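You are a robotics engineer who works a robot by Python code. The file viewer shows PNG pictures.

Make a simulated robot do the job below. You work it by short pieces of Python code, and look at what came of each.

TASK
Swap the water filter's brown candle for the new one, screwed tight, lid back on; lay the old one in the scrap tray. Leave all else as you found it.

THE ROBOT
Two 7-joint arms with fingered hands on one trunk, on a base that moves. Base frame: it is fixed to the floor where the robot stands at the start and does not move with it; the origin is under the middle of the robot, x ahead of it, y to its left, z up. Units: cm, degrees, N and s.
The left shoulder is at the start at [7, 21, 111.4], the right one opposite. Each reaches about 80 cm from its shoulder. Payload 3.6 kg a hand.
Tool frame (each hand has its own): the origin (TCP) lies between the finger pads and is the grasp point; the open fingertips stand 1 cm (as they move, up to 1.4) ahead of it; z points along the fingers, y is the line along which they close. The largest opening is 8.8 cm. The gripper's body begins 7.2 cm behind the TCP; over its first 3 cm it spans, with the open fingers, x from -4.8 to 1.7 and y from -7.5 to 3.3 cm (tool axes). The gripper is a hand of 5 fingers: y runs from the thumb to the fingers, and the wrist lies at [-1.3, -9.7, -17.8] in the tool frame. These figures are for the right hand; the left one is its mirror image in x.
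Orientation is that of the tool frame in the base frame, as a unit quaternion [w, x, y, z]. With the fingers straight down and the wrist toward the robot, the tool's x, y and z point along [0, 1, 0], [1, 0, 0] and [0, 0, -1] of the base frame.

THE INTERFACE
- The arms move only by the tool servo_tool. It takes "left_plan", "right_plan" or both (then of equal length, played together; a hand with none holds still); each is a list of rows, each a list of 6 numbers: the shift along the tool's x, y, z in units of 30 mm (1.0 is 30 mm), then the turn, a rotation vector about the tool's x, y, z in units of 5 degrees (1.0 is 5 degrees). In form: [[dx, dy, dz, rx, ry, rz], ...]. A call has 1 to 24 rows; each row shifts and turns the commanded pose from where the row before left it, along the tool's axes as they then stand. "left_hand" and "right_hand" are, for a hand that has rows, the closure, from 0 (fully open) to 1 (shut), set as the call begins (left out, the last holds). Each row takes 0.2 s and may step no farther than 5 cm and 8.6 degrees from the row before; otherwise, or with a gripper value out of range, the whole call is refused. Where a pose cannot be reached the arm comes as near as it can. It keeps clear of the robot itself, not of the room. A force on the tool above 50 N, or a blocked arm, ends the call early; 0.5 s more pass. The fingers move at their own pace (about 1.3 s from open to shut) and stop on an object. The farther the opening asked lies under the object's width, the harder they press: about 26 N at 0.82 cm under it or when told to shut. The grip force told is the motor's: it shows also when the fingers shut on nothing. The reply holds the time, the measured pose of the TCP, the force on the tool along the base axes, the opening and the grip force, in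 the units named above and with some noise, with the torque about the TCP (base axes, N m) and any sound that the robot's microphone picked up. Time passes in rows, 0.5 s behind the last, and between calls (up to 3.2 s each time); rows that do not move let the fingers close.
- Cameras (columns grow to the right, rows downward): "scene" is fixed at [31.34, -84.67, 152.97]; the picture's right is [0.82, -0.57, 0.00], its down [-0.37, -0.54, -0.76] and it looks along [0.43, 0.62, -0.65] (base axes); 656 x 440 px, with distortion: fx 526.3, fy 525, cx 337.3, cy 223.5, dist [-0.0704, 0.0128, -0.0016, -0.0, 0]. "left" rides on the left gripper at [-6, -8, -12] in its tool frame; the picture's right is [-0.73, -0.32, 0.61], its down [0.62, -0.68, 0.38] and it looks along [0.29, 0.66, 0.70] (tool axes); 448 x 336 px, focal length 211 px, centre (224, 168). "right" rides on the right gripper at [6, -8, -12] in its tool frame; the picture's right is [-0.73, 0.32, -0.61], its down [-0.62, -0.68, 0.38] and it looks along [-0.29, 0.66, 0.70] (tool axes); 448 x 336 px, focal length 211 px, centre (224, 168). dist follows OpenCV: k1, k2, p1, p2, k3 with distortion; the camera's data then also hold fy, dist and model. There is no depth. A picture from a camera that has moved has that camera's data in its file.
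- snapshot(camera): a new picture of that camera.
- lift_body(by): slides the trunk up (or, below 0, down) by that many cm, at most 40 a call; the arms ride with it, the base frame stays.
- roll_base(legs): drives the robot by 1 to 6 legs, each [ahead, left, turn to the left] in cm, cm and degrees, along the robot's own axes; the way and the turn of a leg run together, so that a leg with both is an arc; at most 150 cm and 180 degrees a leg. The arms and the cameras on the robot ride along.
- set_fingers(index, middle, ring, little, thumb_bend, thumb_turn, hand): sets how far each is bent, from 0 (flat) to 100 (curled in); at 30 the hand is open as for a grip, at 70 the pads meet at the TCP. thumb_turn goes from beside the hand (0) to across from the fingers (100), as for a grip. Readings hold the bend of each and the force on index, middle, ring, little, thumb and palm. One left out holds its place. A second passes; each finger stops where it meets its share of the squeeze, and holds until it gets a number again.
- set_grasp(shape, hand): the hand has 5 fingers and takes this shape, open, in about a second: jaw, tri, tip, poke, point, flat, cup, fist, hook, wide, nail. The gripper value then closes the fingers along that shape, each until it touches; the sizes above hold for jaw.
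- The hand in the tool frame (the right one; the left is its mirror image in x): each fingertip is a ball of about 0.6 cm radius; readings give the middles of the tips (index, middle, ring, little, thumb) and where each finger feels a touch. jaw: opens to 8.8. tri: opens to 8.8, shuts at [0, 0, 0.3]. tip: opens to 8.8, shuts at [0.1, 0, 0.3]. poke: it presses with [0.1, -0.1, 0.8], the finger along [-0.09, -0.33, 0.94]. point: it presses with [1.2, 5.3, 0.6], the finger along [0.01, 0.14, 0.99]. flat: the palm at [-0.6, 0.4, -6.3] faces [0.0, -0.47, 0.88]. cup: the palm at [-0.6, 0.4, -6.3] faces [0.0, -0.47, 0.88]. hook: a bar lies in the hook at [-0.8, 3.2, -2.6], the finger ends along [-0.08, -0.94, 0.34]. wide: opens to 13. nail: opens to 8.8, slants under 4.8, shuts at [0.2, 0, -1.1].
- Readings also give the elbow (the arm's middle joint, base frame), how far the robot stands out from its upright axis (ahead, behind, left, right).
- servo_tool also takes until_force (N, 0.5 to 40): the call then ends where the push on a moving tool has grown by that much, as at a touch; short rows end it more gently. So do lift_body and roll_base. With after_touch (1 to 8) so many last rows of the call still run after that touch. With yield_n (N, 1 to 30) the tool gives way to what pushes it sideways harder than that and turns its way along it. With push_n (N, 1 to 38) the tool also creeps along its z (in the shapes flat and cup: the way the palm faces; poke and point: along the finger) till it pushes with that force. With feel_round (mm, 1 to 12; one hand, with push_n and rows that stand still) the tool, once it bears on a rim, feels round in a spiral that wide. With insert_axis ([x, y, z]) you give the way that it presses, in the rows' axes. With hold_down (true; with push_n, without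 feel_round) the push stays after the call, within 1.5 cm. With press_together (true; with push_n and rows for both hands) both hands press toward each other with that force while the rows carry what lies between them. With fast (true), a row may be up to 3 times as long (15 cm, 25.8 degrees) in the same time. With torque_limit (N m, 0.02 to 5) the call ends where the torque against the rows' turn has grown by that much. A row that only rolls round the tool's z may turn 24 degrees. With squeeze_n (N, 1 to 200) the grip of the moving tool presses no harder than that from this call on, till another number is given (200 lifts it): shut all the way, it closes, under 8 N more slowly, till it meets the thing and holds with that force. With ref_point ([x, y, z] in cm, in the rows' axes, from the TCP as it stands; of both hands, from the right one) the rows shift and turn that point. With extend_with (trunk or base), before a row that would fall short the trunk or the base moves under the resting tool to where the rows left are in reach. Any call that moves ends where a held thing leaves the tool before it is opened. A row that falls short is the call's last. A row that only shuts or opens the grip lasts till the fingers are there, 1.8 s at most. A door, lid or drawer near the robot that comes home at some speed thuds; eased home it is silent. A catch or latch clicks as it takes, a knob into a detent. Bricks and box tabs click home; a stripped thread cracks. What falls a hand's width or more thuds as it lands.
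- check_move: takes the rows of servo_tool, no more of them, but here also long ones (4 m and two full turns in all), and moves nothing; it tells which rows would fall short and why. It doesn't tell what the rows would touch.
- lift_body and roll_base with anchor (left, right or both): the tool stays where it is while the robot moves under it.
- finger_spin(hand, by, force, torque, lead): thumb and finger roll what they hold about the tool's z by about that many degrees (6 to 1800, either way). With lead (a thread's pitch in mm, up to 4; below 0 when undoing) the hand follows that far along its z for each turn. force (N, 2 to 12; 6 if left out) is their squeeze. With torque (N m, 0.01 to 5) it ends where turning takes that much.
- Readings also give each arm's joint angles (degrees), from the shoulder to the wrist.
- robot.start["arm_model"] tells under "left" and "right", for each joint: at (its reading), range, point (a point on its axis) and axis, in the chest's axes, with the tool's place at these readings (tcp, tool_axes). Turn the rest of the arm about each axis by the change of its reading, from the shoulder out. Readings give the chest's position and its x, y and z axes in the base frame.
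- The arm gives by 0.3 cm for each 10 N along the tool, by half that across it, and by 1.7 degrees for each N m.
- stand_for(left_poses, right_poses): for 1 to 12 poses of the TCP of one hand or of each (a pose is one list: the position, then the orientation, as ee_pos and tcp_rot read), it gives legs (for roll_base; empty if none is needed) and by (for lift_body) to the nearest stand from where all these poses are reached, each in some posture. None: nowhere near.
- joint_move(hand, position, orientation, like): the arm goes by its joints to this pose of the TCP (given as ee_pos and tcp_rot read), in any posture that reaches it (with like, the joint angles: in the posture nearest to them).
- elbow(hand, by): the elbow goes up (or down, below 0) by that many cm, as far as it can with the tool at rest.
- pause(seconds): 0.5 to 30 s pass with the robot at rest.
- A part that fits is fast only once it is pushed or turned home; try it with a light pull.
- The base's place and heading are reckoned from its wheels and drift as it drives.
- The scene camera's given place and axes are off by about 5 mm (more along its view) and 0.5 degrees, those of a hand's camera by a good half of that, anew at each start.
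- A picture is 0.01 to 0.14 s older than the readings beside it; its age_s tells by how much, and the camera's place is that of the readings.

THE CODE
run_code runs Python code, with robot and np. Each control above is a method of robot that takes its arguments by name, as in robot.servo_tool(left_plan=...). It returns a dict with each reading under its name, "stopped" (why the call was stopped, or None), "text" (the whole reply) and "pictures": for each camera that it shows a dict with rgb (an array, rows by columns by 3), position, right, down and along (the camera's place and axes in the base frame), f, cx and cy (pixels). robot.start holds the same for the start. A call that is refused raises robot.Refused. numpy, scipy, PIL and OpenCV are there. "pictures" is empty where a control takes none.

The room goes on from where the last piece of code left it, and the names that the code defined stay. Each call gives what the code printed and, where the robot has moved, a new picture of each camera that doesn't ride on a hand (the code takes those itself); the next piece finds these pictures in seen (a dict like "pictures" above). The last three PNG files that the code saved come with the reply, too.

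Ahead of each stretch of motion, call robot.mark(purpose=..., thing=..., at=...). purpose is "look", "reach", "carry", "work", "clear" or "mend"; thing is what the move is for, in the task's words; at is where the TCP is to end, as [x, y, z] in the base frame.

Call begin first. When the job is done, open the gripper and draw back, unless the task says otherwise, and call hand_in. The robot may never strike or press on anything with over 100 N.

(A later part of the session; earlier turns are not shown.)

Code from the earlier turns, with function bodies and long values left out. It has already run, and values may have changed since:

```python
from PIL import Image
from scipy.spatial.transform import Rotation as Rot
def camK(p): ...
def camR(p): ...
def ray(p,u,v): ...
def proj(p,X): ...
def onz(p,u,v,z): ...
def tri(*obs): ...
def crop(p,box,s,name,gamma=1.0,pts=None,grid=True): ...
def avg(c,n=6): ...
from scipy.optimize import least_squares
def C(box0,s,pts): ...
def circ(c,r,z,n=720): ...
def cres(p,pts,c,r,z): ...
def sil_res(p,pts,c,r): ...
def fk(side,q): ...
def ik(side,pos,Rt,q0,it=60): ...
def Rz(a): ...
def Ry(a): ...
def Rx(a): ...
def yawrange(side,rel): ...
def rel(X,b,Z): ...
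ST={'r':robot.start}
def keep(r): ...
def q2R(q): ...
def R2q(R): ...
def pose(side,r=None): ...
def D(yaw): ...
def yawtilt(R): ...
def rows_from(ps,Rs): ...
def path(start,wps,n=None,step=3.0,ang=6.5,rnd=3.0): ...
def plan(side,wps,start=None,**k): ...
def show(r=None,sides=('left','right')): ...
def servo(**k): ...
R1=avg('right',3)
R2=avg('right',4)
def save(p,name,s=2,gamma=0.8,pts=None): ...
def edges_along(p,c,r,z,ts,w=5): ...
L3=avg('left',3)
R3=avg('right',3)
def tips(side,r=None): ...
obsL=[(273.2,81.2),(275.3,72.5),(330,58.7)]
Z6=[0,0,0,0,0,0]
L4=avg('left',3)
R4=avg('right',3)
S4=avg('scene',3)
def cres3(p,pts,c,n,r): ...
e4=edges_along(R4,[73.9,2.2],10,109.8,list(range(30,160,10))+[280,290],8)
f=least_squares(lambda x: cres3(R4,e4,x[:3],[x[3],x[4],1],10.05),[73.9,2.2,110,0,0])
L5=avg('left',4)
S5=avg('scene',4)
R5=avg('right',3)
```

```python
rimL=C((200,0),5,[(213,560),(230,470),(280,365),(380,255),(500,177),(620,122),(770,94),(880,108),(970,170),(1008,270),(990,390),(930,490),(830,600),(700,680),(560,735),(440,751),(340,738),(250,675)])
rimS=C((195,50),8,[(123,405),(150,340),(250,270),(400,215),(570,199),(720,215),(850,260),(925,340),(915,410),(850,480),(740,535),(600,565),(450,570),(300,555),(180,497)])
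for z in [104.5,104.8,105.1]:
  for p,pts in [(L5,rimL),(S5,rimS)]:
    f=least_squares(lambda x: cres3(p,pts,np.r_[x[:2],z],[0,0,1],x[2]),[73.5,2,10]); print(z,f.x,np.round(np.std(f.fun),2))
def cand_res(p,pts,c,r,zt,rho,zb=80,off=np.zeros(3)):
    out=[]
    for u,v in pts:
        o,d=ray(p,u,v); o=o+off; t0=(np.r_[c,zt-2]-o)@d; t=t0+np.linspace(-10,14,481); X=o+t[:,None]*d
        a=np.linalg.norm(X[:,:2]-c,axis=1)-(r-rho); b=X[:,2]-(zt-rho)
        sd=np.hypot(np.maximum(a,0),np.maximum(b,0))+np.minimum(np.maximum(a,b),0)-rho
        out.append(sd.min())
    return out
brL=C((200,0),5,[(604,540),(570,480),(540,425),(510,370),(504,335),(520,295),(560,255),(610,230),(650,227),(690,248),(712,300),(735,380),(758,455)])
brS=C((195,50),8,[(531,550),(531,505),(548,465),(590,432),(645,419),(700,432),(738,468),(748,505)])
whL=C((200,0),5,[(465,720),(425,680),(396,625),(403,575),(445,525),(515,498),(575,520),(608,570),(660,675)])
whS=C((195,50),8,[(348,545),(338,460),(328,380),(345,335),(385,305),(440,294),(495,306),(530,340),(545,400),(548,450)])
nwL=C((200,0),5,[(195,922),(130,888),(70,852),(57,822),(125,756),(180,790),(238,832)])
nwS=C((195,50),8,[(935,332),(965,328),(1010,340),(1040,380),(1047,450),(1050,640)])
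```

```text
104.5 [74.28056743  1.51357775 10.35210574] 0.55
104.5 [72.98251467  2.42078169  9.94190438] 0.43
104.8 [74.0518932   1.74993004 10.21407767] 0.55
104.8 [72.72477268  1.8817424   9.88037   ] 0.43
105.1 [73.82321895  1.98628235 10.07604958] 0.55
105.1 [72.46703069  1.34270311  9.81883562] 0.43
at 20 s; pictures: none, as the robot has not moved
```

```python
off=np.array([0.62,-0.2,0.88])
for nm,a,b,x0 in [('brown',brL,brS,[74,-2.5,2.5,103,1.5]),('white',whL,whS,[73,6.5,2.5,103,1.5]),('new',nwL,nwS,[93.5,14.3,2.5,95,1.5])]:
    f=least_squares(lambda x: cand_res(L5,a,x[:2],*x[2:])+cand_res(S5,b,x[:2],*x[2:],off=off),x0,diff_step=1e-4); print(nm,np.round(f.x,2),np.round(f.fun,2))
colL=C((200,0),5,[(622,582),(660,591),(700,584),(740,563),(768,532)])
for z in [91,92,93]:
    f=least_squares(lambda x: cres3(L5,colL,np.r_[x[:2],z],[0,0,1],2.7),[74,-2]); print('collar',z,f.x,np.round(f.fun,1))
flo=C((200,0),5,[(770,422),(850,431),(920,465),(402,670),(397,715)])
f=least_squares(lambda x: cres3(L5,flo,np.r_[73.6,2.2,x[0]],[0,0,1],9.7),[92]); print('floor',f.x,f.fun)
T=tips('left'); pt=proj(L5,T); print(pt)
crop(L5,(160,120,300,310),6,'a.png',0.6,pts=pt)
```

```text
brown [ 74.03  -2.34   2.59 105.07   1.42] [-0.15 -0.06 -0.01  0.04  0.08  0.03 -0.04 -0.03 -0.03 -0.02  0.01 -0.02
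 -0.02  0.13  0.03 -0.07 -0.03  0.06  0.04  0.03  0.05]
white [ 73.04   6.6    2.71 105.23   1.71] [-0.09  0.05  0.01 -0.   -0.03  0.04 -0.    0.   -0.06  0.05  0.01  0.01
 -0.03 -0.01  0.01  0.02 -0.01  0.04 -0.01]
new [93.77 14.55  2.68 95.19  1.82] [-0.12  0.05  0.07  0.01 -0.03  0.02  0.02 -0.04  0.02  0.04 -0.06  0.01
  0.01]
collar 91 [75.30358613 -3.91635044] [ 0.6 -0.1 -0.4 -0.   0.5]
collar 92 [74.84682884 -3.35061168] [ 0.4 -0.1 -0.3 -0.   0.4]
collar 93 [74.38987967 -2.78468746] [ 0.3 -0.1 -0.2 -0.   0.2]
floor [92.36435038] [ 0.41986159  0.40674285 -0.38475143 -0.10082438 -0.65265331]
[[215.60695364 161.0673881 ]
 [204.73618107 171.23221282]
 [191.72992748 179.2574426 ]
 [168.54988679 183.30046933]
 [259.67255323 283.18155173]]
at 20 s; pictures: a.png
```

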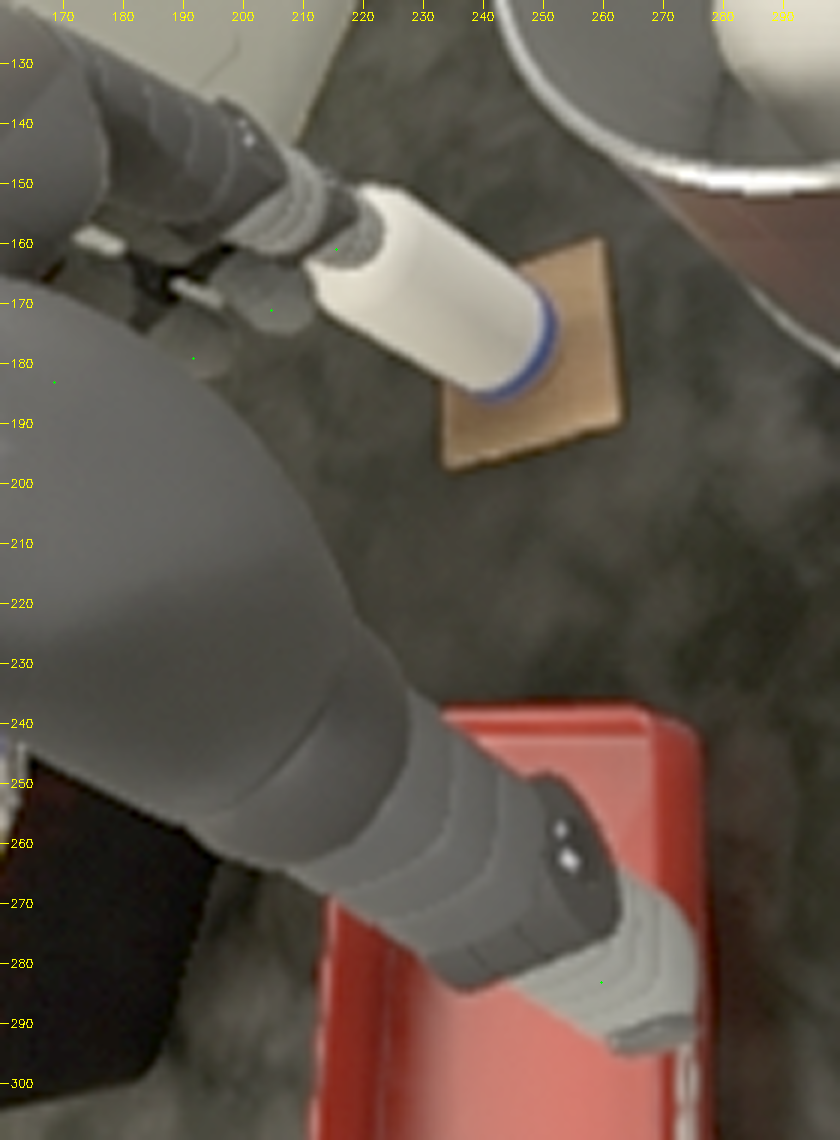

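```python
pR=np.array([73.63,2.14,107.59]);RR=D(20)
def toolpt(uv,x):
    o,d=ray(L3,uv[0]-1.3,uv[1]+4.5); o=RR.T@(o-pR); d=RR.T@d; return np.round(o+d*(x-o[0])/d[0],1)
for nm,x,pts in [('index centre',0.7,[(262,490),(208,450),(172,405),(150,270),(180,180)]),('index outer',0.7,[(205,495),(150,435),(118,330),(108,210)]),('thumb centre',0,[(603,355),(598,295),(570,210),(520,120)]),('thumb outer',0,[(640,360),(638,260),(600,130)]),('ring',-2.2,[(268,292),(370,238)])]:
    print(nm,[toolpt(q,x).tolist() for q in C((230,0),6,pts)])
crop(R1,(70,5,190,110),9,'a.png',0.8)
crop(R2,(0,0,130,135),8,'b.png',0.8)
```

```text
index centre [[0.7, 3.6, 0.4], [0.7, 4.2, -1.2], [0.7, 4.3, -2.7], [0.7, 3.0, -5.8], [0.7, 1.5, -7.1]]
index outer [[0.7, 4.9, -0.0], [0.7, 5.1, -2.2], [0.7, 4.3, -4.9], [0.7, 3.0, -7.2]]
thumb centre [[0.0, -3.5, 0.4], [0.0, -3.8, -1.0], [0.0, -3.8, -2.9], [0.0, -3.6, -4.9]]
thumb outer [[0.0, -4.1, 0.8], [-0.0, -4.6, -1.4], [0.0, -4.6, -4.1]]
ring [[-2.2, 2.7, -2.2], [-2.2, 0.3, -2.5]]
at 20 s; pictures: a.png, b.png
```

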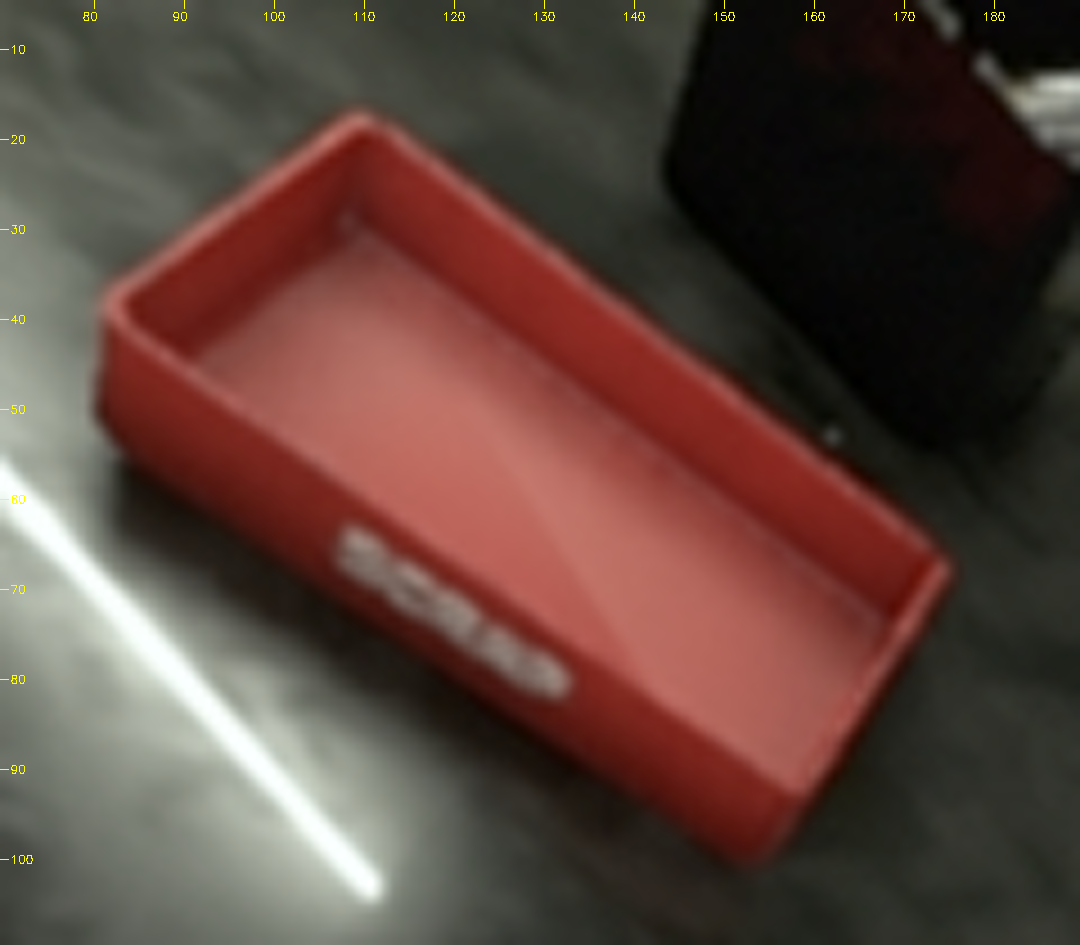

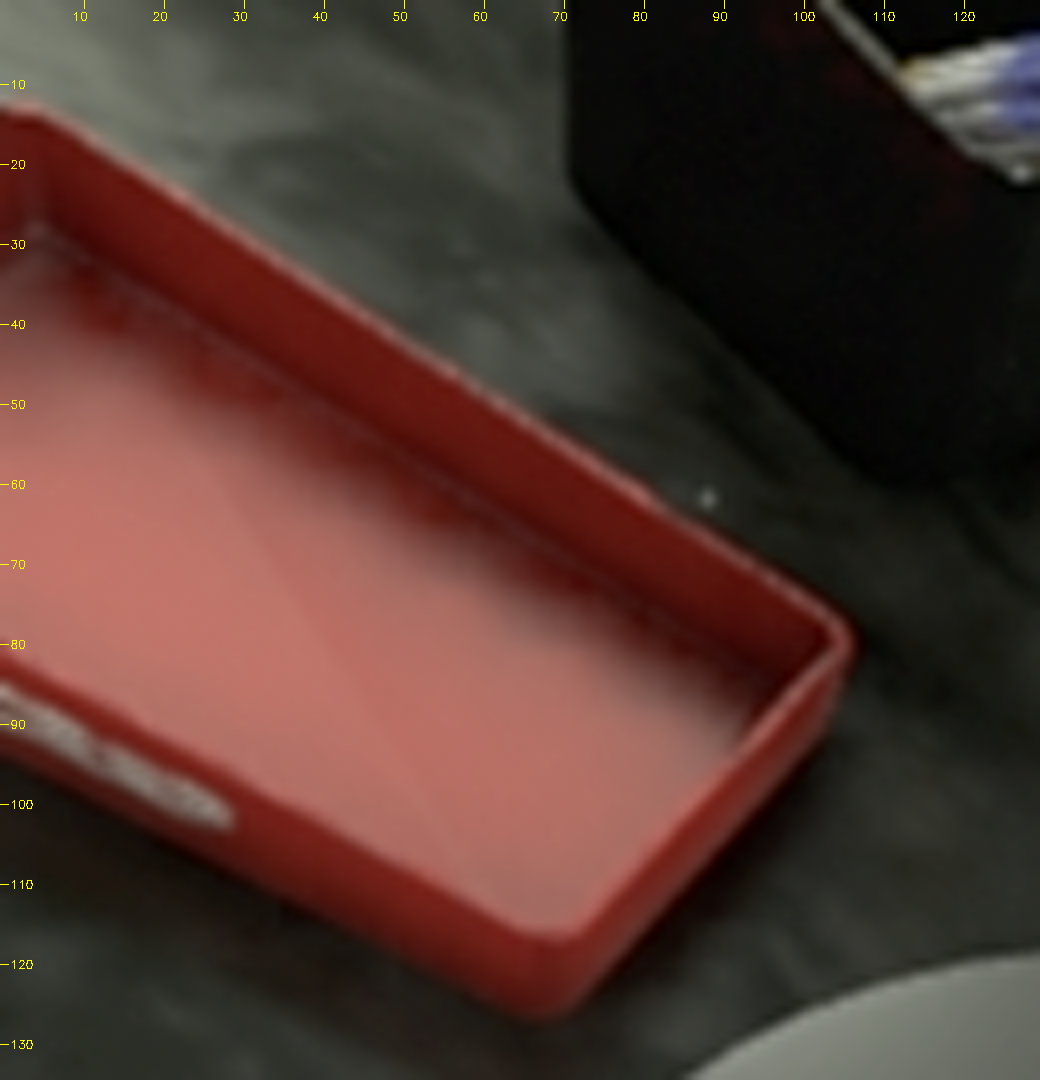

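```python
R1d=dict(R1); R1d['position']=R1['position']+[0.8,0.1,0]
c1=C((70,5),9,[(362,115),(105,305),(798,800),(948,565)]); c2=C((0,0),8,[(30,100),None or (0,0),(558,948),(852,632)])
for i in (0,2,3): print(tri((R1d,*c1[i]),(R2,*c2[i])))
for q in c1: print(onz(R1d,*q,84))
BR=np.array([74.15,-2.45,104.5])
robot.mark(purpose='reach',thing='brown candle',at=[74.15,-2.45,102.4])
keep(robot.set_grasp(shape='tri',hand='left'))
L6=avg('left',2); T6=tips('left')
lp=plan('left',[([73,1,112.5],D(-35)),([74.15,-2.45,108.5],D(-35))],rnd=4)
print(robot.check_move(left_plan=lp)['text'])
servo(left_plan=lp,left_hand=0.25); show(sides=['left'])
L7=avg('left',5); T7=tips('left')
save(L7,'a.png',s=3,pts=proj(L7,T7))
```

```text
(array([81.17339262, 49.17023554, 83.86979915]), [np.float64(0.06), np.float64(0.06)])
(array([78.93213421, 24.81467397, 84.55844362]), [np.float64(0.01), np.float64(0.01)])
(array([90.57010647, 31.69491316, 84.72930481]), [np.float64(0.02), np.float64(0.02)])
[81.08611149 49.11033752 84.        ]
[69.73272743 42.2876134  84.        ]
[79.46015121 25.14393398 84.        ]
[91.45043695 32.20710762 84.        ]
every row is in reach
left fingertips at the last pose, as now bent (base frame): [[77.7, -5.8, 108.3], [78.6, -4.7, 108.2], [74.8, -0.3, 112.7], [75.2, 0.4, 113.3], [70.0, 0.4, 108.4]]
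t 24.2 stopped: None base [23.11, 1.1, -0.4] chest [23.15, 0.72, 120.79]
  left [ 74.06  -2.32 108.33] (np.float64(-35.0), array([ 0.1, -0.1])) F [-0.6, -0.3, -0.1] M [0.04, -0.03, 0.02] w 6.52 gf 0.1 ff [0.0, 0.0, 0.1, 0.1, 0.0, 0.0] q [99.9, 25.5, -91.8, 105.0, 71.2, -64.6, 51.0] elb [58.3, 32.4, 125.84]
  >> left joints allow a turn about the tool's z of: [90.0, -90.0]
at 24 s; pictures: scene, a.png
```

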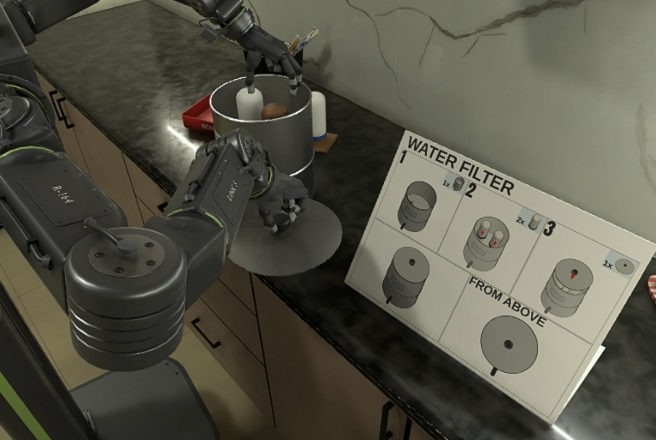

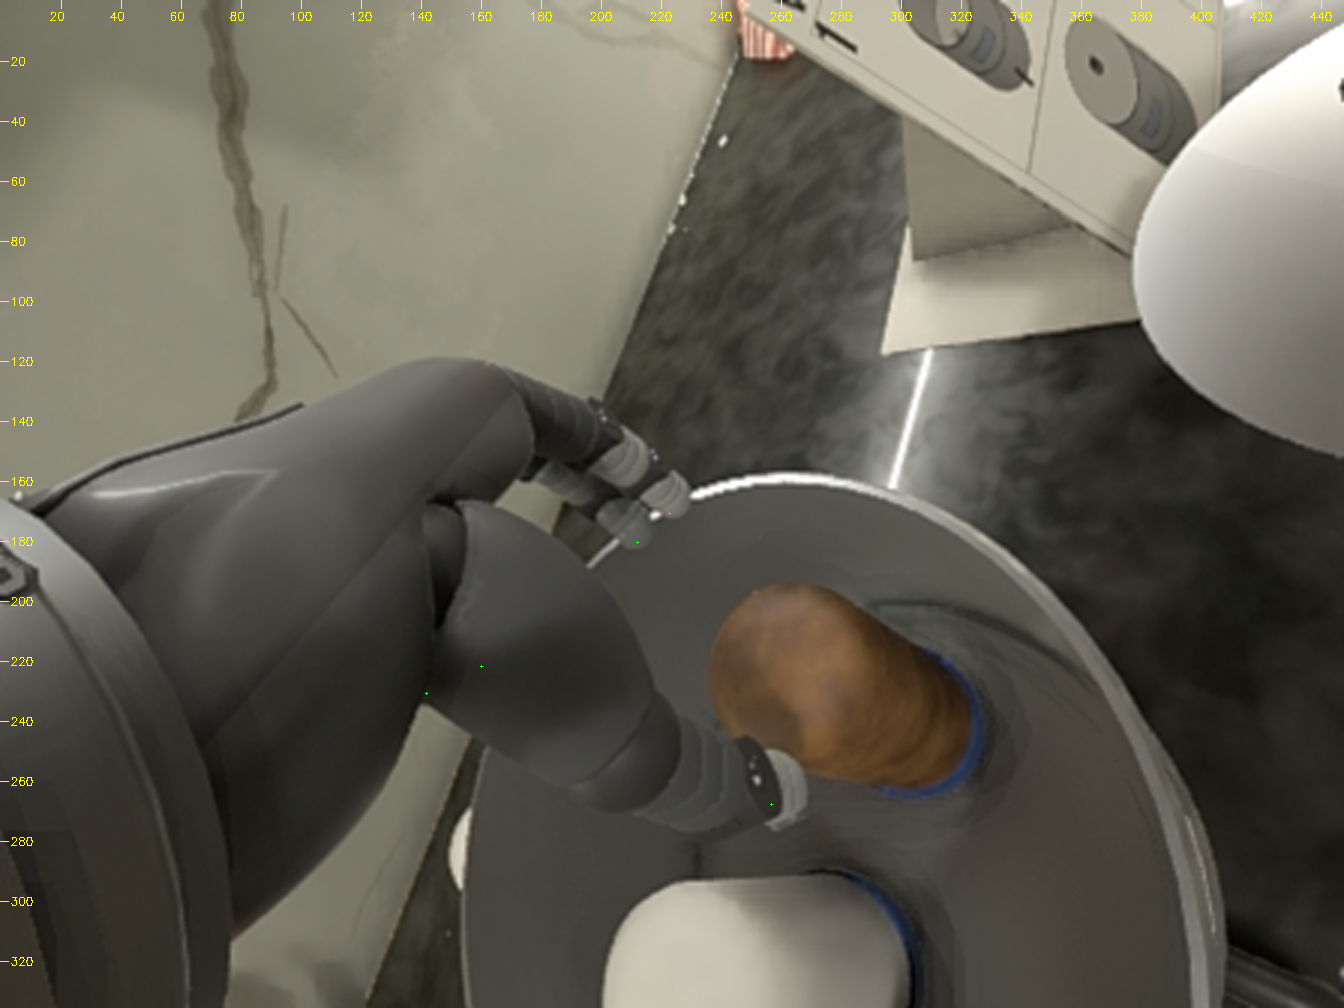

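```python
crop(L7,(185,140,345,300),7,'a.png',0.65,pts=proj(L7,T7))
S7=avg('scene',4); crop(S7,(215,30,325,130),10,'b.png',0.7,pts=proj(S7,T7-[0.75,0,0]))
```

```text
at 24 s; pictures: a.png, b.png
```

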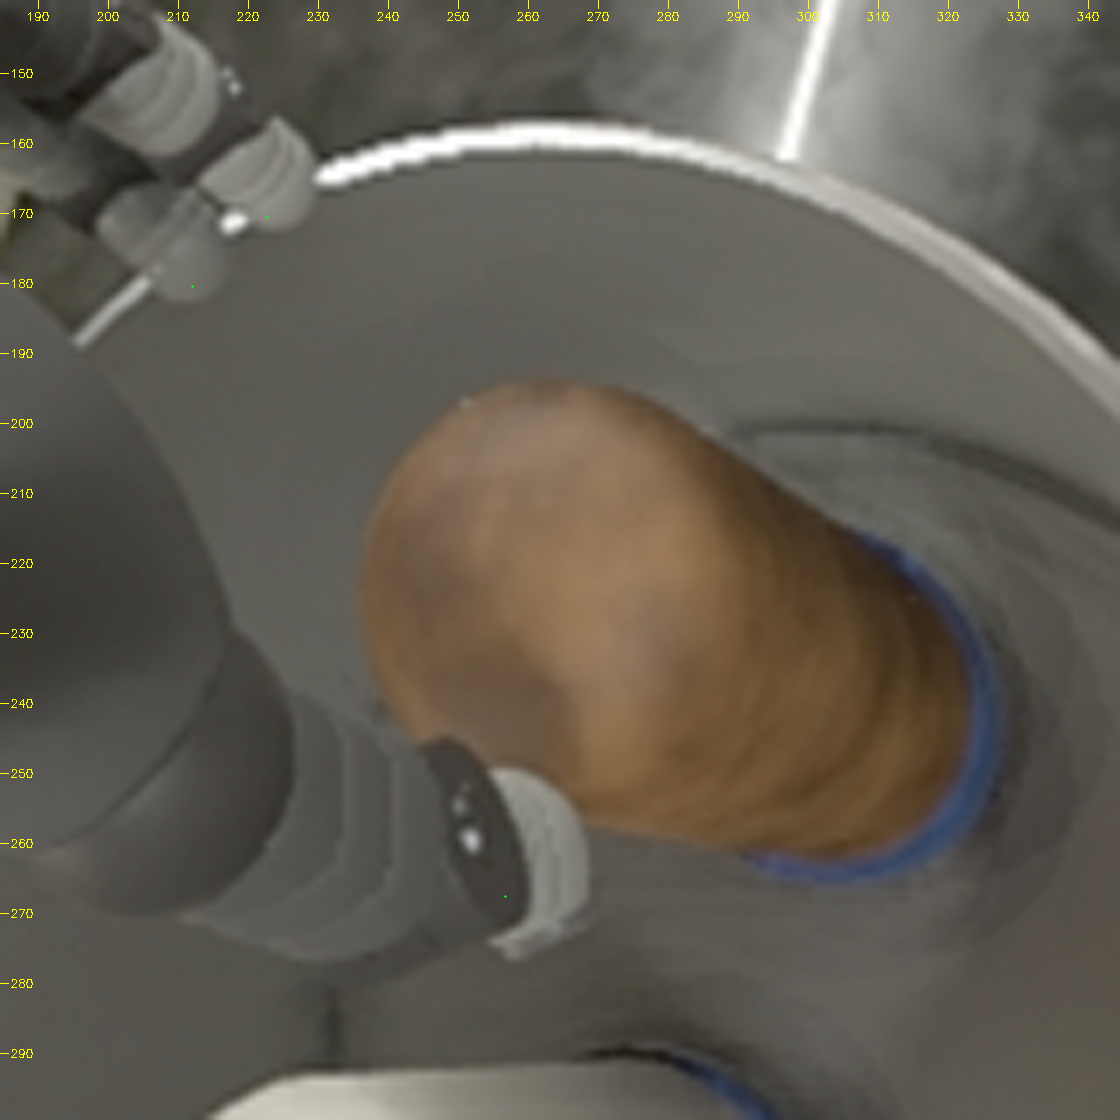

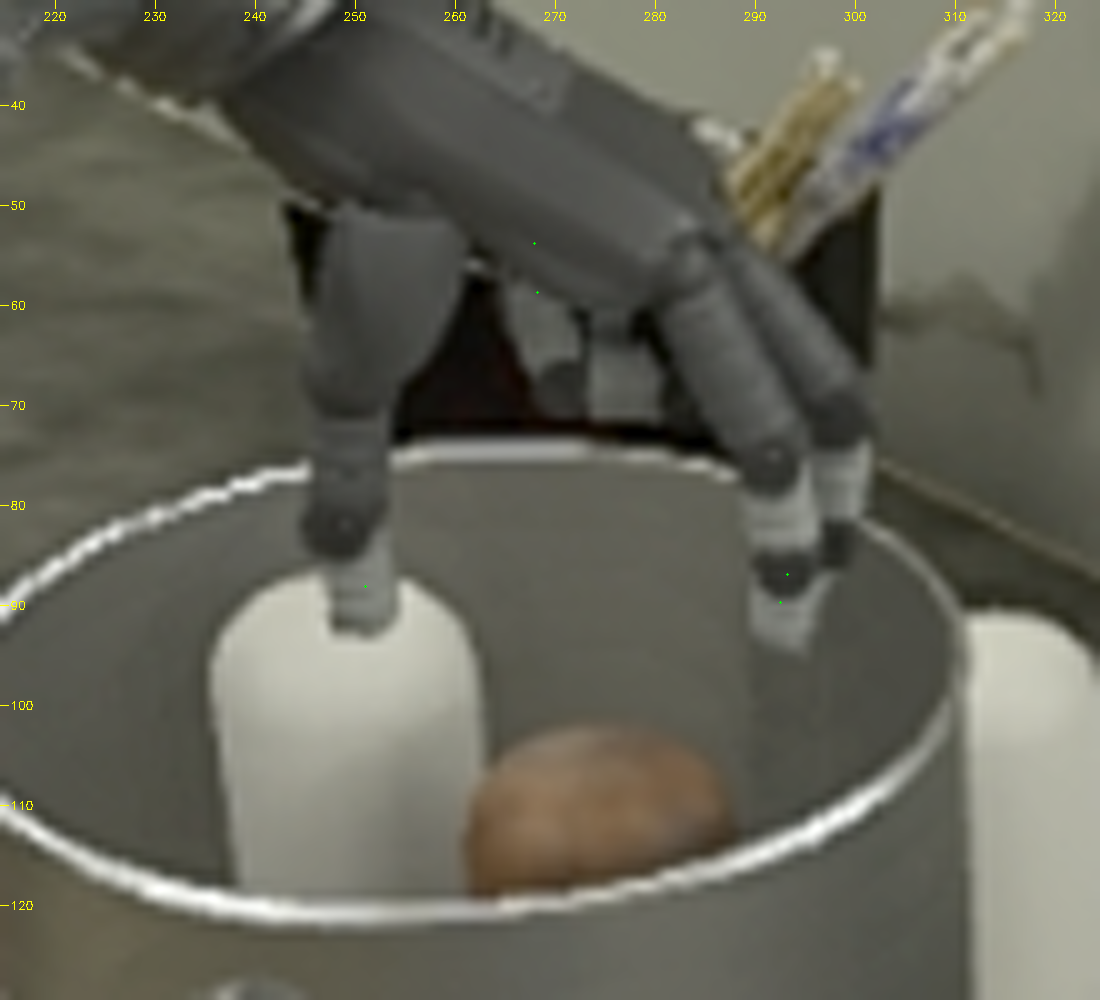

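```python
def fix(p,x):
    q=dict(p); Rc=camR(p); q['position']=np.array(p['position'])+Rc.T@x[:3]
    Rn=Rot.from_rotvec(np.radians(x[3:6])).as_matrix().T@Rc; q['right'],q['down'],q['along']=Rn; return q
rim7=C((185,140),7,[(330,177),(440,147),(560,135),(680,148),(790,177),(900,228),(1000,292),(1100,390)])+C((0,0),3,[(595,562),(478,770),(465,900),(468,990),(1150,780),(1190,900),(1202,990)])
br7=C((185,140),7,[(410,745),(375,680),(360,590),(380,500),(440,420),(510,385),(570,378),(650,398),(720,445),(830,520),(600,826),(720,848)])
wh7=C((0,0),3,[(603,990),(612,935),(645,895),(690,880),(790,876)])
col7=C((185,140),7,[(900,570),(950,635),(972,710),(958,785),(910,835),(840,860),(770,853)])   # top edge of the blue collar
col5=C((200,0),5,[(620,563),(660,568),(700,561),(735,538),(758,500)])
T5=T=None
T5=np.array([[-0.51,4.88,0.16],[0.93,4.97,0.3],[0.01,-5.01,0.04]])@D(-30).T
tipobs=[(L7,T7[[0,1,4]],[(223.3,166),(211.3,176.5),(258,262)])]
TR3=np.array([[76.69,4.03,107.19],[77.18,2.63,107.17],[70.38,0.98,107.31]])
def resid(x):
    c=x[:6]; l5=fix(L5,c); l7=fix(L7,c); l3=fix(L3,c)
    cx,cy,zr,rr=x[6:10]; bx,by,wx,wy,rc,zt,rho,zc=x[10:18]; so=x[18:21]; ro=x[21:24]
    r=list(c[:3]/0.3)+list(c[3:]/0.35)+list((so-[0.75,0,0])/0.6)+list(ro/0.2)
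    r+=list(((proj(l7,T7[[0,1,4]])-np.array(tipobs[0][2]))/np.array([[.8],[.8],[1.8]])).ravel())
    r+=list(((proj(l3,TR3+ro)-np.array(obsL))/1.0).ravel())
    s5=dict(S5); s5['position']=S5['position']+so
    for p,pts in [(l5,rimL),(l7,rim7),(s5,rimS)]: r+=list(np.array(cres3(p,pts,np.array([cx,cy,zr]),[0,0,1],rr))/1.0)
    for p,pts in [(l5,brL),(l7,br7),(s5,brS)]: r+=list(np.array(cand_res(p,pts,np.array([bx,by]),rc,zt,rho))/0.1)
    for p,pts in [(l5,whL),(l7,wh7),(s5,whS)]: r+=list(np.array(cand_res(p,pts,np.array([wx,wy]),rc,zt,rho))/0.1)
    for p,pts in [(l5,col5),(l7,col7)]: r+=list(np.array(cres3(p,pts,np.array([bx,by,zc]),[0,0,1],rc))/0.8)
    return np.array(r)
x0=np.r_[np.zeros(6)+.01,73.7,2.1,104.8,9.9,74.1,-2.4,73.1,6.6,2.65,104.6,1.6,93.5,.75,.01,.01,.01,.01,.01]
f=least_squares(resid,x0,jac=lambda x:np.array([(resid(x+1e-3*e)-resid(x-1e-3*e))/2e-3 for e in np.eye(len(x))]).T)
np.set_printoptions(suppress=True,linewidth=160,precision=2)
print(f.x); print(np.sqrt(np.diag(np.linalg.inv(f.jac.T@f.jac)))); print(f.fun)
CL=f.x[:6].copy(); FIT=f.x.copy()
```

```text
[ -0.01   0.26   0.14  -0.36   0.01   0.02  73.8    2.39 104.83  10.    74.22  -2.15  73.29   6.8    2.68 104.53   1.47  94.32   0.82  -0.05   0.34  -0.08
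  -0.04   0.01]
[0.07 0.06 0.16 0.15 0.18 0.12 0.13 0.06 0.14 0.03 0.13 0.05 0.13 0.06 0.02 0.21 0.28 0.19 0.19 0.35 0.21 0.13 0.14 0.14]
[-0.05  0.87  0.48 -1.02  0.03  0.04  0.12 -0.08  0.56 -0.39 -0.18  0.04 -0.52  0.25  0.87 -0.4  -0.46  0.41  0.48  0.4   0.14  0.61 -0.7  -0.81 -0.22 -0.22
  1.22  1.25 -0.45 -0.18 -0.18 -0.08 -0.29 -0.18  0.43  0.2   0.97 -0.02  0.12  0.12  0.54 -0.03 -0.16 -0.19  0.19  0.2   0.53  0.5   0.56 -0.57 -0.51  1.16
 -0.85 -0.47 -0.81  0.15  0.23 -0.27 -0.12 -0.77  0.49  0.04 -0.64 -0.53 -0.38 -0.56 -0.13  0.42 -0.19 -0.99  0.12 -0.86 -1.96 -1.07 -0.64 -0.14  0.55  0.17
 -0.49 -0.43 -0.52 -0.7  -0.54 -0.83 -0.77  0.44 -0.04 -0.2  -0.13  0.11  0.03  0.06  0.2  -0.03 -0.23  0.29  0.28  0.25 -0.75 -1.45 -0.73  0.28  0.08 -0.16
 -0.06 -0.15  1.17  0.28  0.06 -0.25  0.55  0.46  0.84  0.12 -0.09  1.11  0.61  0.5  -0.05  1.02  0.66  0.58 -0.02  0.3   0.58  0.37 -0.17  0.54  0.04 -0.17
 -0.56  0.21 -0.1  -1.   -0.54 -0.44  0.56  1.16  0.47 -0.05 -0.12]
at 24 s; pictures: none, as the robot has not moved
```

```python
BR=np.array([74.22,-2.15,104.5]); G=np.array([74.22,-2.15,102.4])
robot.mark(purpose='reach',thing='brown candle',at=G.tolist())
servo(left_plan=plan('left',[(G+[0,0,4],D(-35)),(G,D(-35))],n=6,rnd=1),until_force=6); show(sides=['left'])
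if ST['r']['stopped'] is None:
    L8=avg('left',3)
    servo(left_plan=[Z6]*4,left_hand=1.0); show(sides=['left']); print(ST['r']['left_fingertips'])
    print({k:v for k,v in ST['r'].items() if 'touch' in k})
L9=avg('left',4); r9=ST['r']; S9=avg('scene',4); R9=avg('right',4)
crop(L9,(150,110,448,336),4,'a.png',0.7)
```

```text
t 27.1 stopped: None base [23.11, 1.1, -0.4] chest [23.12, 0.8, 120.63]
  left [ 74.06  -2.24 102.79] (np.float64(-35.0), array([-0.1, -0.1])) F [0.2, -0.3, -0.1] M [0.04, 0.02, 0.0] w 6.52 gf 0.0 ff [0.1, 0.0, 0.1, 0.0, 0.0, 0.0] q [95.2, 25.7, -96.0, 105.8, 64.2, -60.4, 54.0] elb [58.76, 32.64, 123.15]
  >> left joints allow a turn about the tool's z of: [100.0, -100.0]
t 29.4 stopped: None base [23.11, 1.1, -0.4] chest [23.07, 0.81, 120.63]
  left [ 74.02  -2.24 102.8 ] (np.float64(-35.0), array([-0.1, -0.1])) F [-2.0, -0.4, 0.9] M [0.04, 0.04, -0.01] w 4.01 gf 25.9 ff [11.8, 12.6, 0.0, 0.0, 26.0, 0.1] q [95.2, 25.7, -96.0, 105.8, 64.3, -60.4, 54.0] elb [58.76, 32.64, 123.15]
  >> left joints allow a turn about the tool's z of: [100.0, -100.0]
[[-0.67, 2.97, 0.26], [0.82, 3.02, 0.25], [2.08, -0.54, -5.37], [3.12, -0.56, -5.96], [-0.12, -2.89, 0.32]]
{'left_touch': [[-0.57, 2.61, 0.28], [0.67, 2.73, 0.27], None, None, [0.02, -2.58, 0.39]], 'right_touch': [[0.5, 1.43, 0.34], [-0.49, 1.41, 0.31], None, None, [0.19, -1.55, 0.21]]}
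at 29 s; pictures: scene, a.png
```

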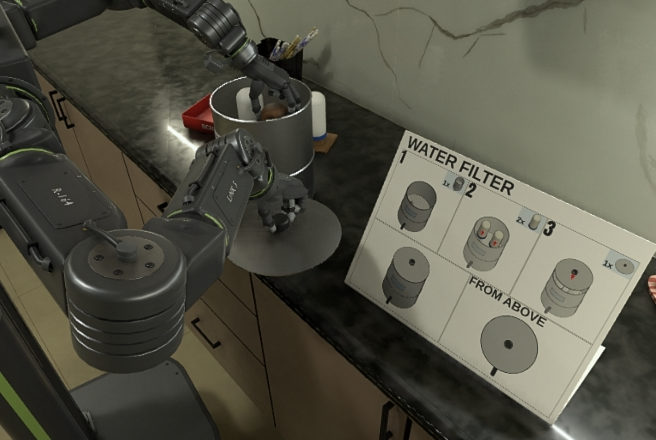

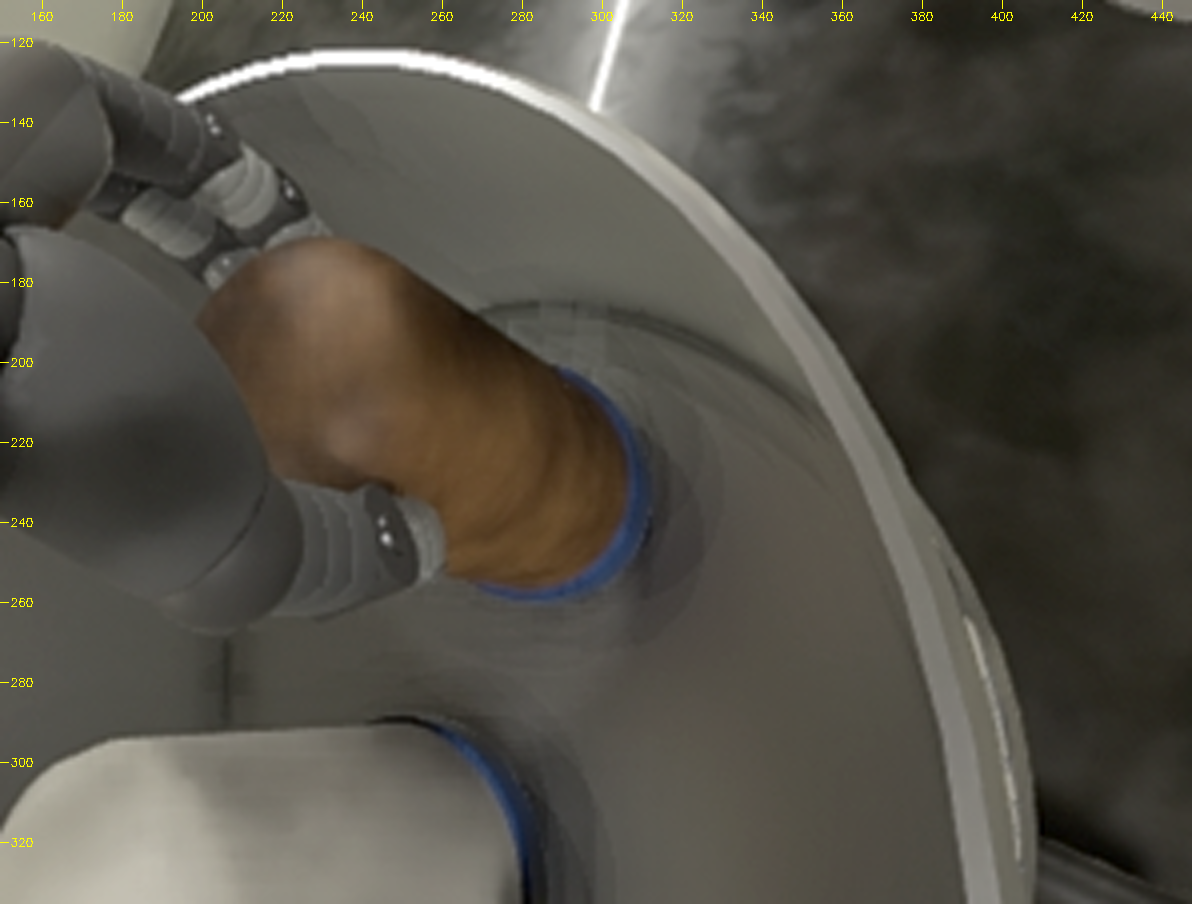

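```python
G0=pose('left'); 
robot.mark(purpose='work',thing='brown candle',at=G0[0].tolist())
def turn_rows(degs,rise=0.0):  # + = counter-clockwise seen from above; rise in cm per turn
    return [[0,0,-rise*d/360/3,0,0,-d/5] for d in degs]
servo(left_plan=turn_rows([3,4,5,6,6]),torque_limit=1.3); show(sides=['left']); print(ST['r']['left_fingertips'],ST['r']['left_touch'])
L10=avg('left',3); S10=avg('scene',3); R10=avg('right',3)
crop(L10,(150,110,448,336),4,'a.png',0.7)
def side_by_side(ps,box,s,name,gamma=0.7):
    ims=[]
    for p in ps:
        crop(p,box,s,'/tmp/t.png',gamma); ims.append(np.array(Image.open('/tmp/t.png')))
    Image.fromarray(np.hstack(ims)).save(name)
side_by_side([R9,R10],(0,0,200,120),3,'b.png',0.5)
```

```text
t 31.0 stopped: None base [23.12, 1.1, -0.4] chest [23.07, 0.74, 120.58]
  left [ 74.26  -2.26 102.66] (np.float64(-11.1), array([-0.2,  0.4])) F [-1.6, -0.7, 3.2] M [-0.01, 0.05, -0.08] w 3.9 gf 25.1 ff [13.8, 11.9, 0.1, 0.0, 26.8, 0.0] q [100.4, 19.3, -101.4, 105.6, 60.2, -72.3, 83.0] elb [59.55, 29.27, 125.33]
  >> left joints allow a turn about the tool's z of: [120.0, -80.0]
[[-0.67, 2.85, 0.35], [0.75, 2.85, 0.27], [2.02, -0.37, -5.49], [3.09, -0.47, -5.89], [-0.1, -3.05, 0.33]] [[-0.7, 2.57, 0.26], [0.7, 2.55, 0.3], None, None, [-0.2, -2.57, 0.35]]
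at 31 s; pictures: scene, a.png, t.png, b.png
```

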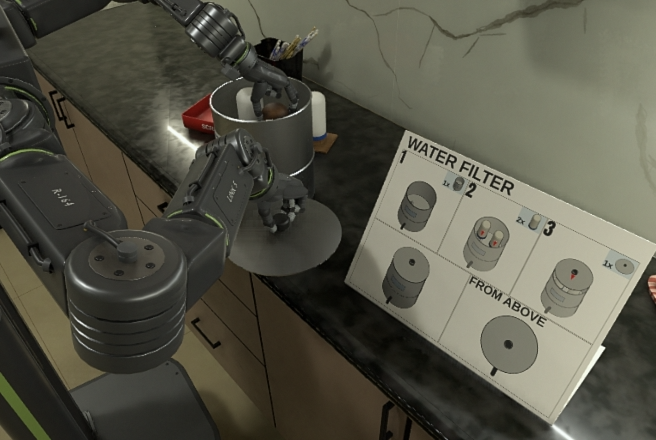

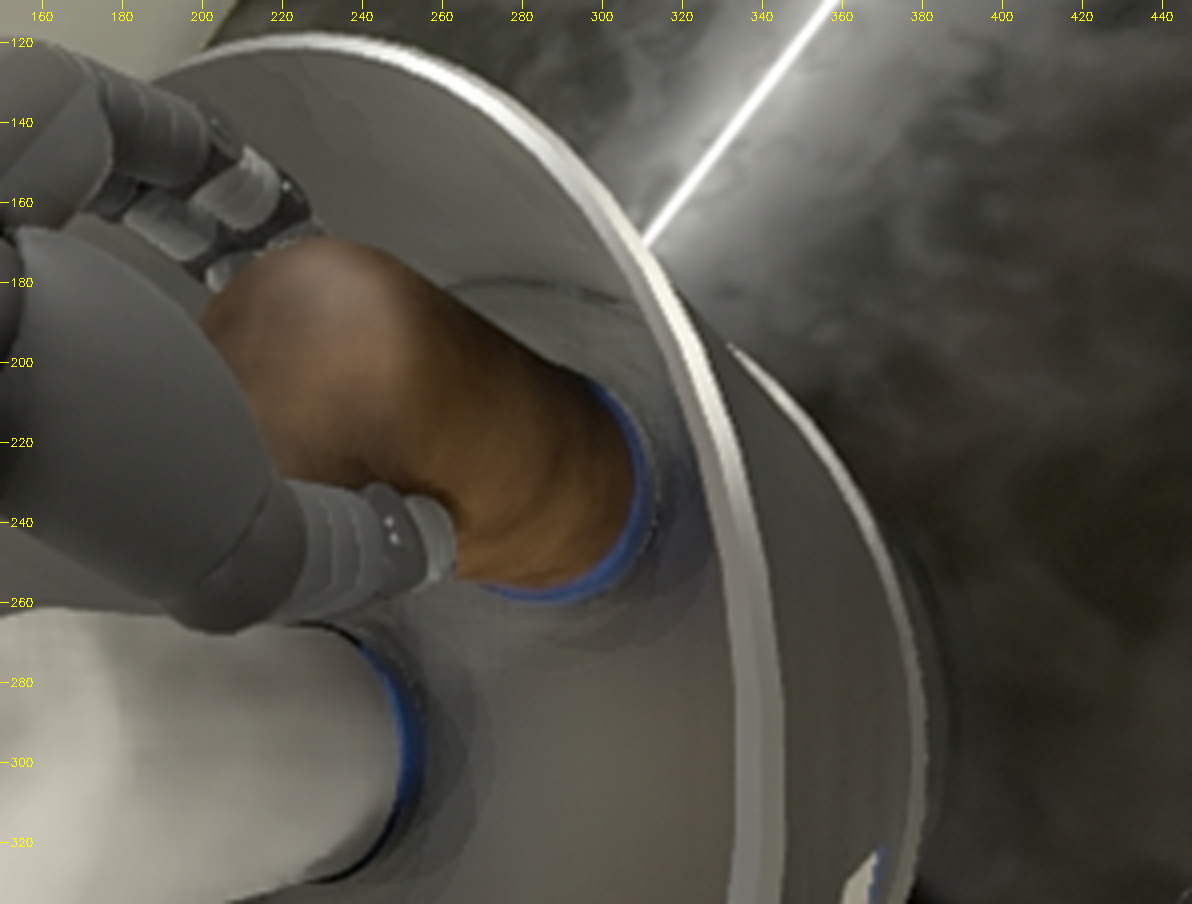

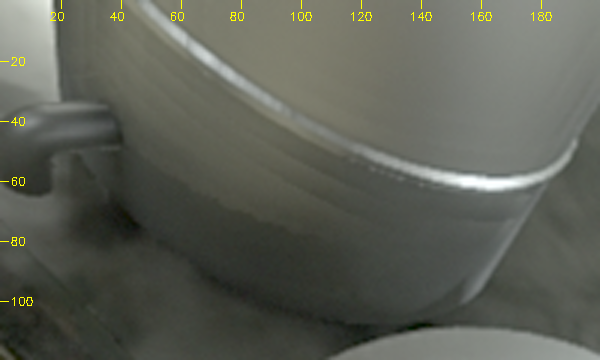

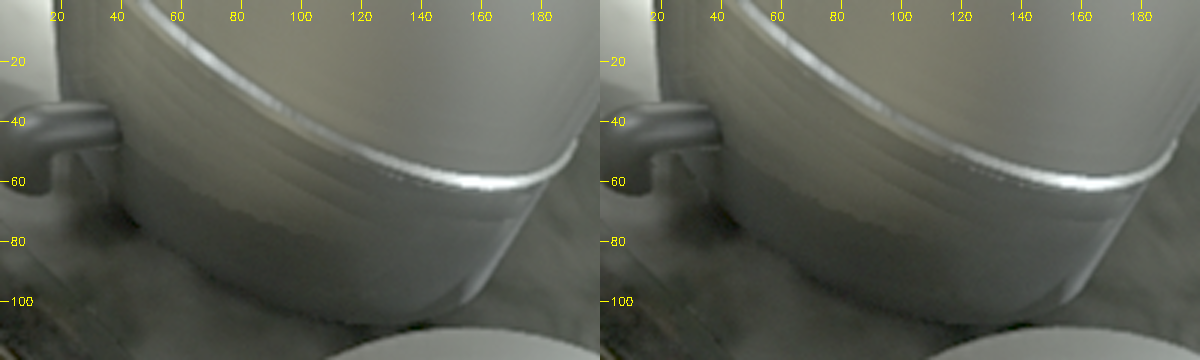

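```python
def crop(p,box,s,name,gamma=1.0,pts=None,grid=True,_c=crop):
    return _c(p,box,s,name,gamma,pts,grid)
servo(left_plan=turn_rows([8,12,14,14,13,8],rise=0.9),torque_limit=0.8); show(sides=['left']); print(ST['r']['left_fingertips'],ST['r']['left_touch'])
L11=avg('left',3); crop(L11,(150,110,448,336),4,'a.png',0.7)
```

```text
t 32.7 stopped: None base [23.11, 1.1, -0.4] chest [23.12, 0.78, 120.69]
  left [ 74.34  -2.12 102.76] (np.float64(57.8), array([-0.2, -0.2])) F [0.0, -0.6, 2.7] M [-0.02, 0.02, -0.02] w 3.83 gf 26.4 ff [13.2, 12.6, 0.1, 0.1, 26.2, 0.0] q [122.2, -12.4, -130.6, 80.8, 107.2, -81.0, 135.6] elb [55.7, 13.27, 134.67]
  >> left joints allow a turn about the tool's z of: [100.0, -10.0]
[[-0.67, 2.85, 0.35], [0.75, 2.85, 0.27], [2.02, -0.37, -5.49], [3.09, -0.47, -5.89], [-0.2, -2.87, 0.25]] [[-0.54, 2.55, 0.31], [0.68, 2.6, 0.3], None, None, [-0.08, -2.66, 0.32]]
at 33 s; pictures: scene, a.png
```

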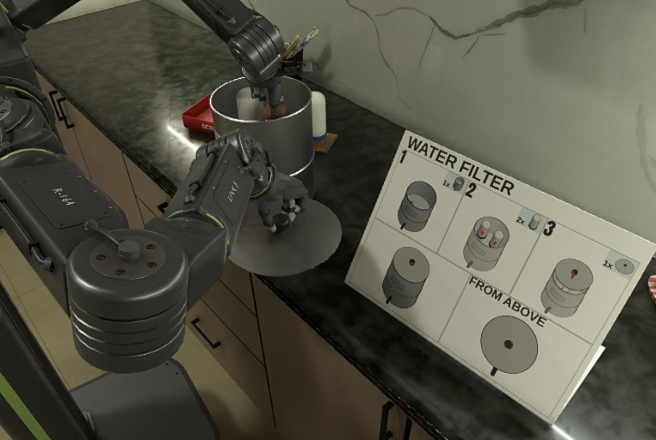

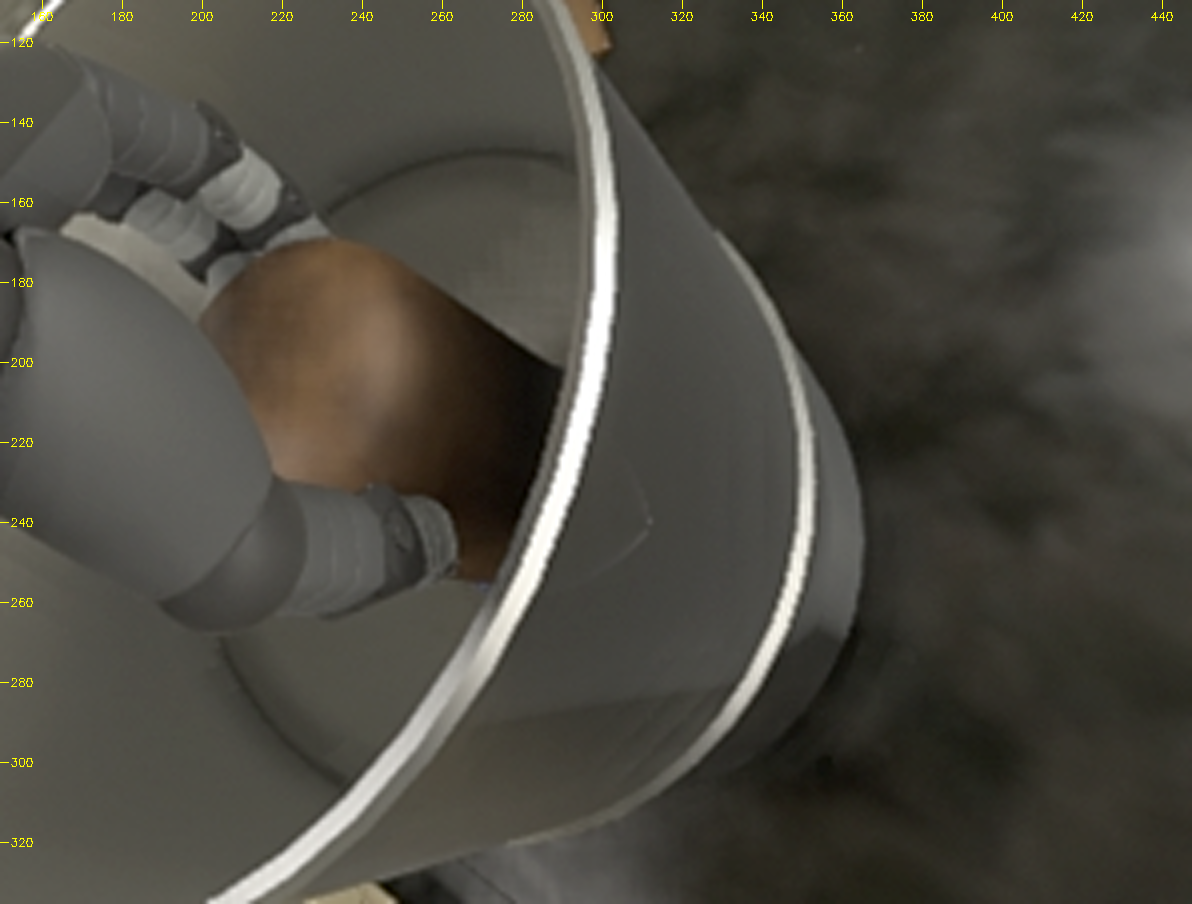

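```python
def tl(r=None):
    r=r or ST['r']; p,R=pose('left',r); y,t=yawtilt(R)
    print(f"t {r['time']} p {p} yaw {y} tilt {t} F {r['left_force']} M {r['left_moment']} w {r['left_grip_width']} ff {r['left_finger forces']} stop {r['stopped']}")
    for l in r['text'].split('\n'):
        if l.strip() and not l.startswith(('left_','right_','time','trunk travel','robot x','stands out','chest ','left joints','right joints')): print('  >>',l)
PROF=np.array([9,17,21,21,17,10.]);PROF/=PROF.sum()
def back(deg,dz=0.0):
    rows=[Z6]+[[0,0,-dz*w/3,0,0,-deg*w/5] for w in PROF]
    servo(left_plan=rows,left_hand=0.27); tl()
PF=np.array([8,14,16,16,16,15,10.]);PF/=PF.sum()
def stroke(deg,dz,tq=0.8):
    servo(left_plan=[Z6,Z6],left_hand=1.0); tl(); print('   touch',ST['r']['left_touch'])
    servo(left_plan=[[0,0,-dz*w/3,0,0,-deg*w/5] for w in PF],torque_limit=tq); tl()
back(-95,-0.2)
stroke(95,0.35)
L12=avg('left',3); crop(L12,(150,110,448,336),4,'a.png',0.7)
```

```text
t 35.6 p [ 74.18  -2.19 102.68] yaw -36.9 tilt [-0.1 -0.1] F [0.0, 0.2, -0.1] M [0.01, -0.02, -0.01] w 6.3 ff [0.0, 0.0, 0.0, 0.1, 0.0, 0.0] stop None
t 37.4 p [ 74.13  -2.14 102.67] yaw -36.9 tilt [-0.2  0.1] F [-1.1, 1.6, -0.6] M [0.01, 0.0, -0.02] w 3.97 ff [12.2, 11.8, 0.0, 0.0, 26.2, 0.0] stop None
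   touch [[-0.71, 2.62, 0.29], [0.7, 2.58, 0.28], None, None, [0.03, -2.68, 0.32]]
t 39.5 p [ 74.22  -2.27 102.67] yaw 57.8 tilt [-0.3 -0. ] F [-2.8, 1.0, -9.0] M [-0.06, 0.02, -0.04] w 3.87 ff [12.7, 12.8, 0.1, 0.1, 25.4, 0.0] stop None
at 40 s; pictures: scene, a.png
```

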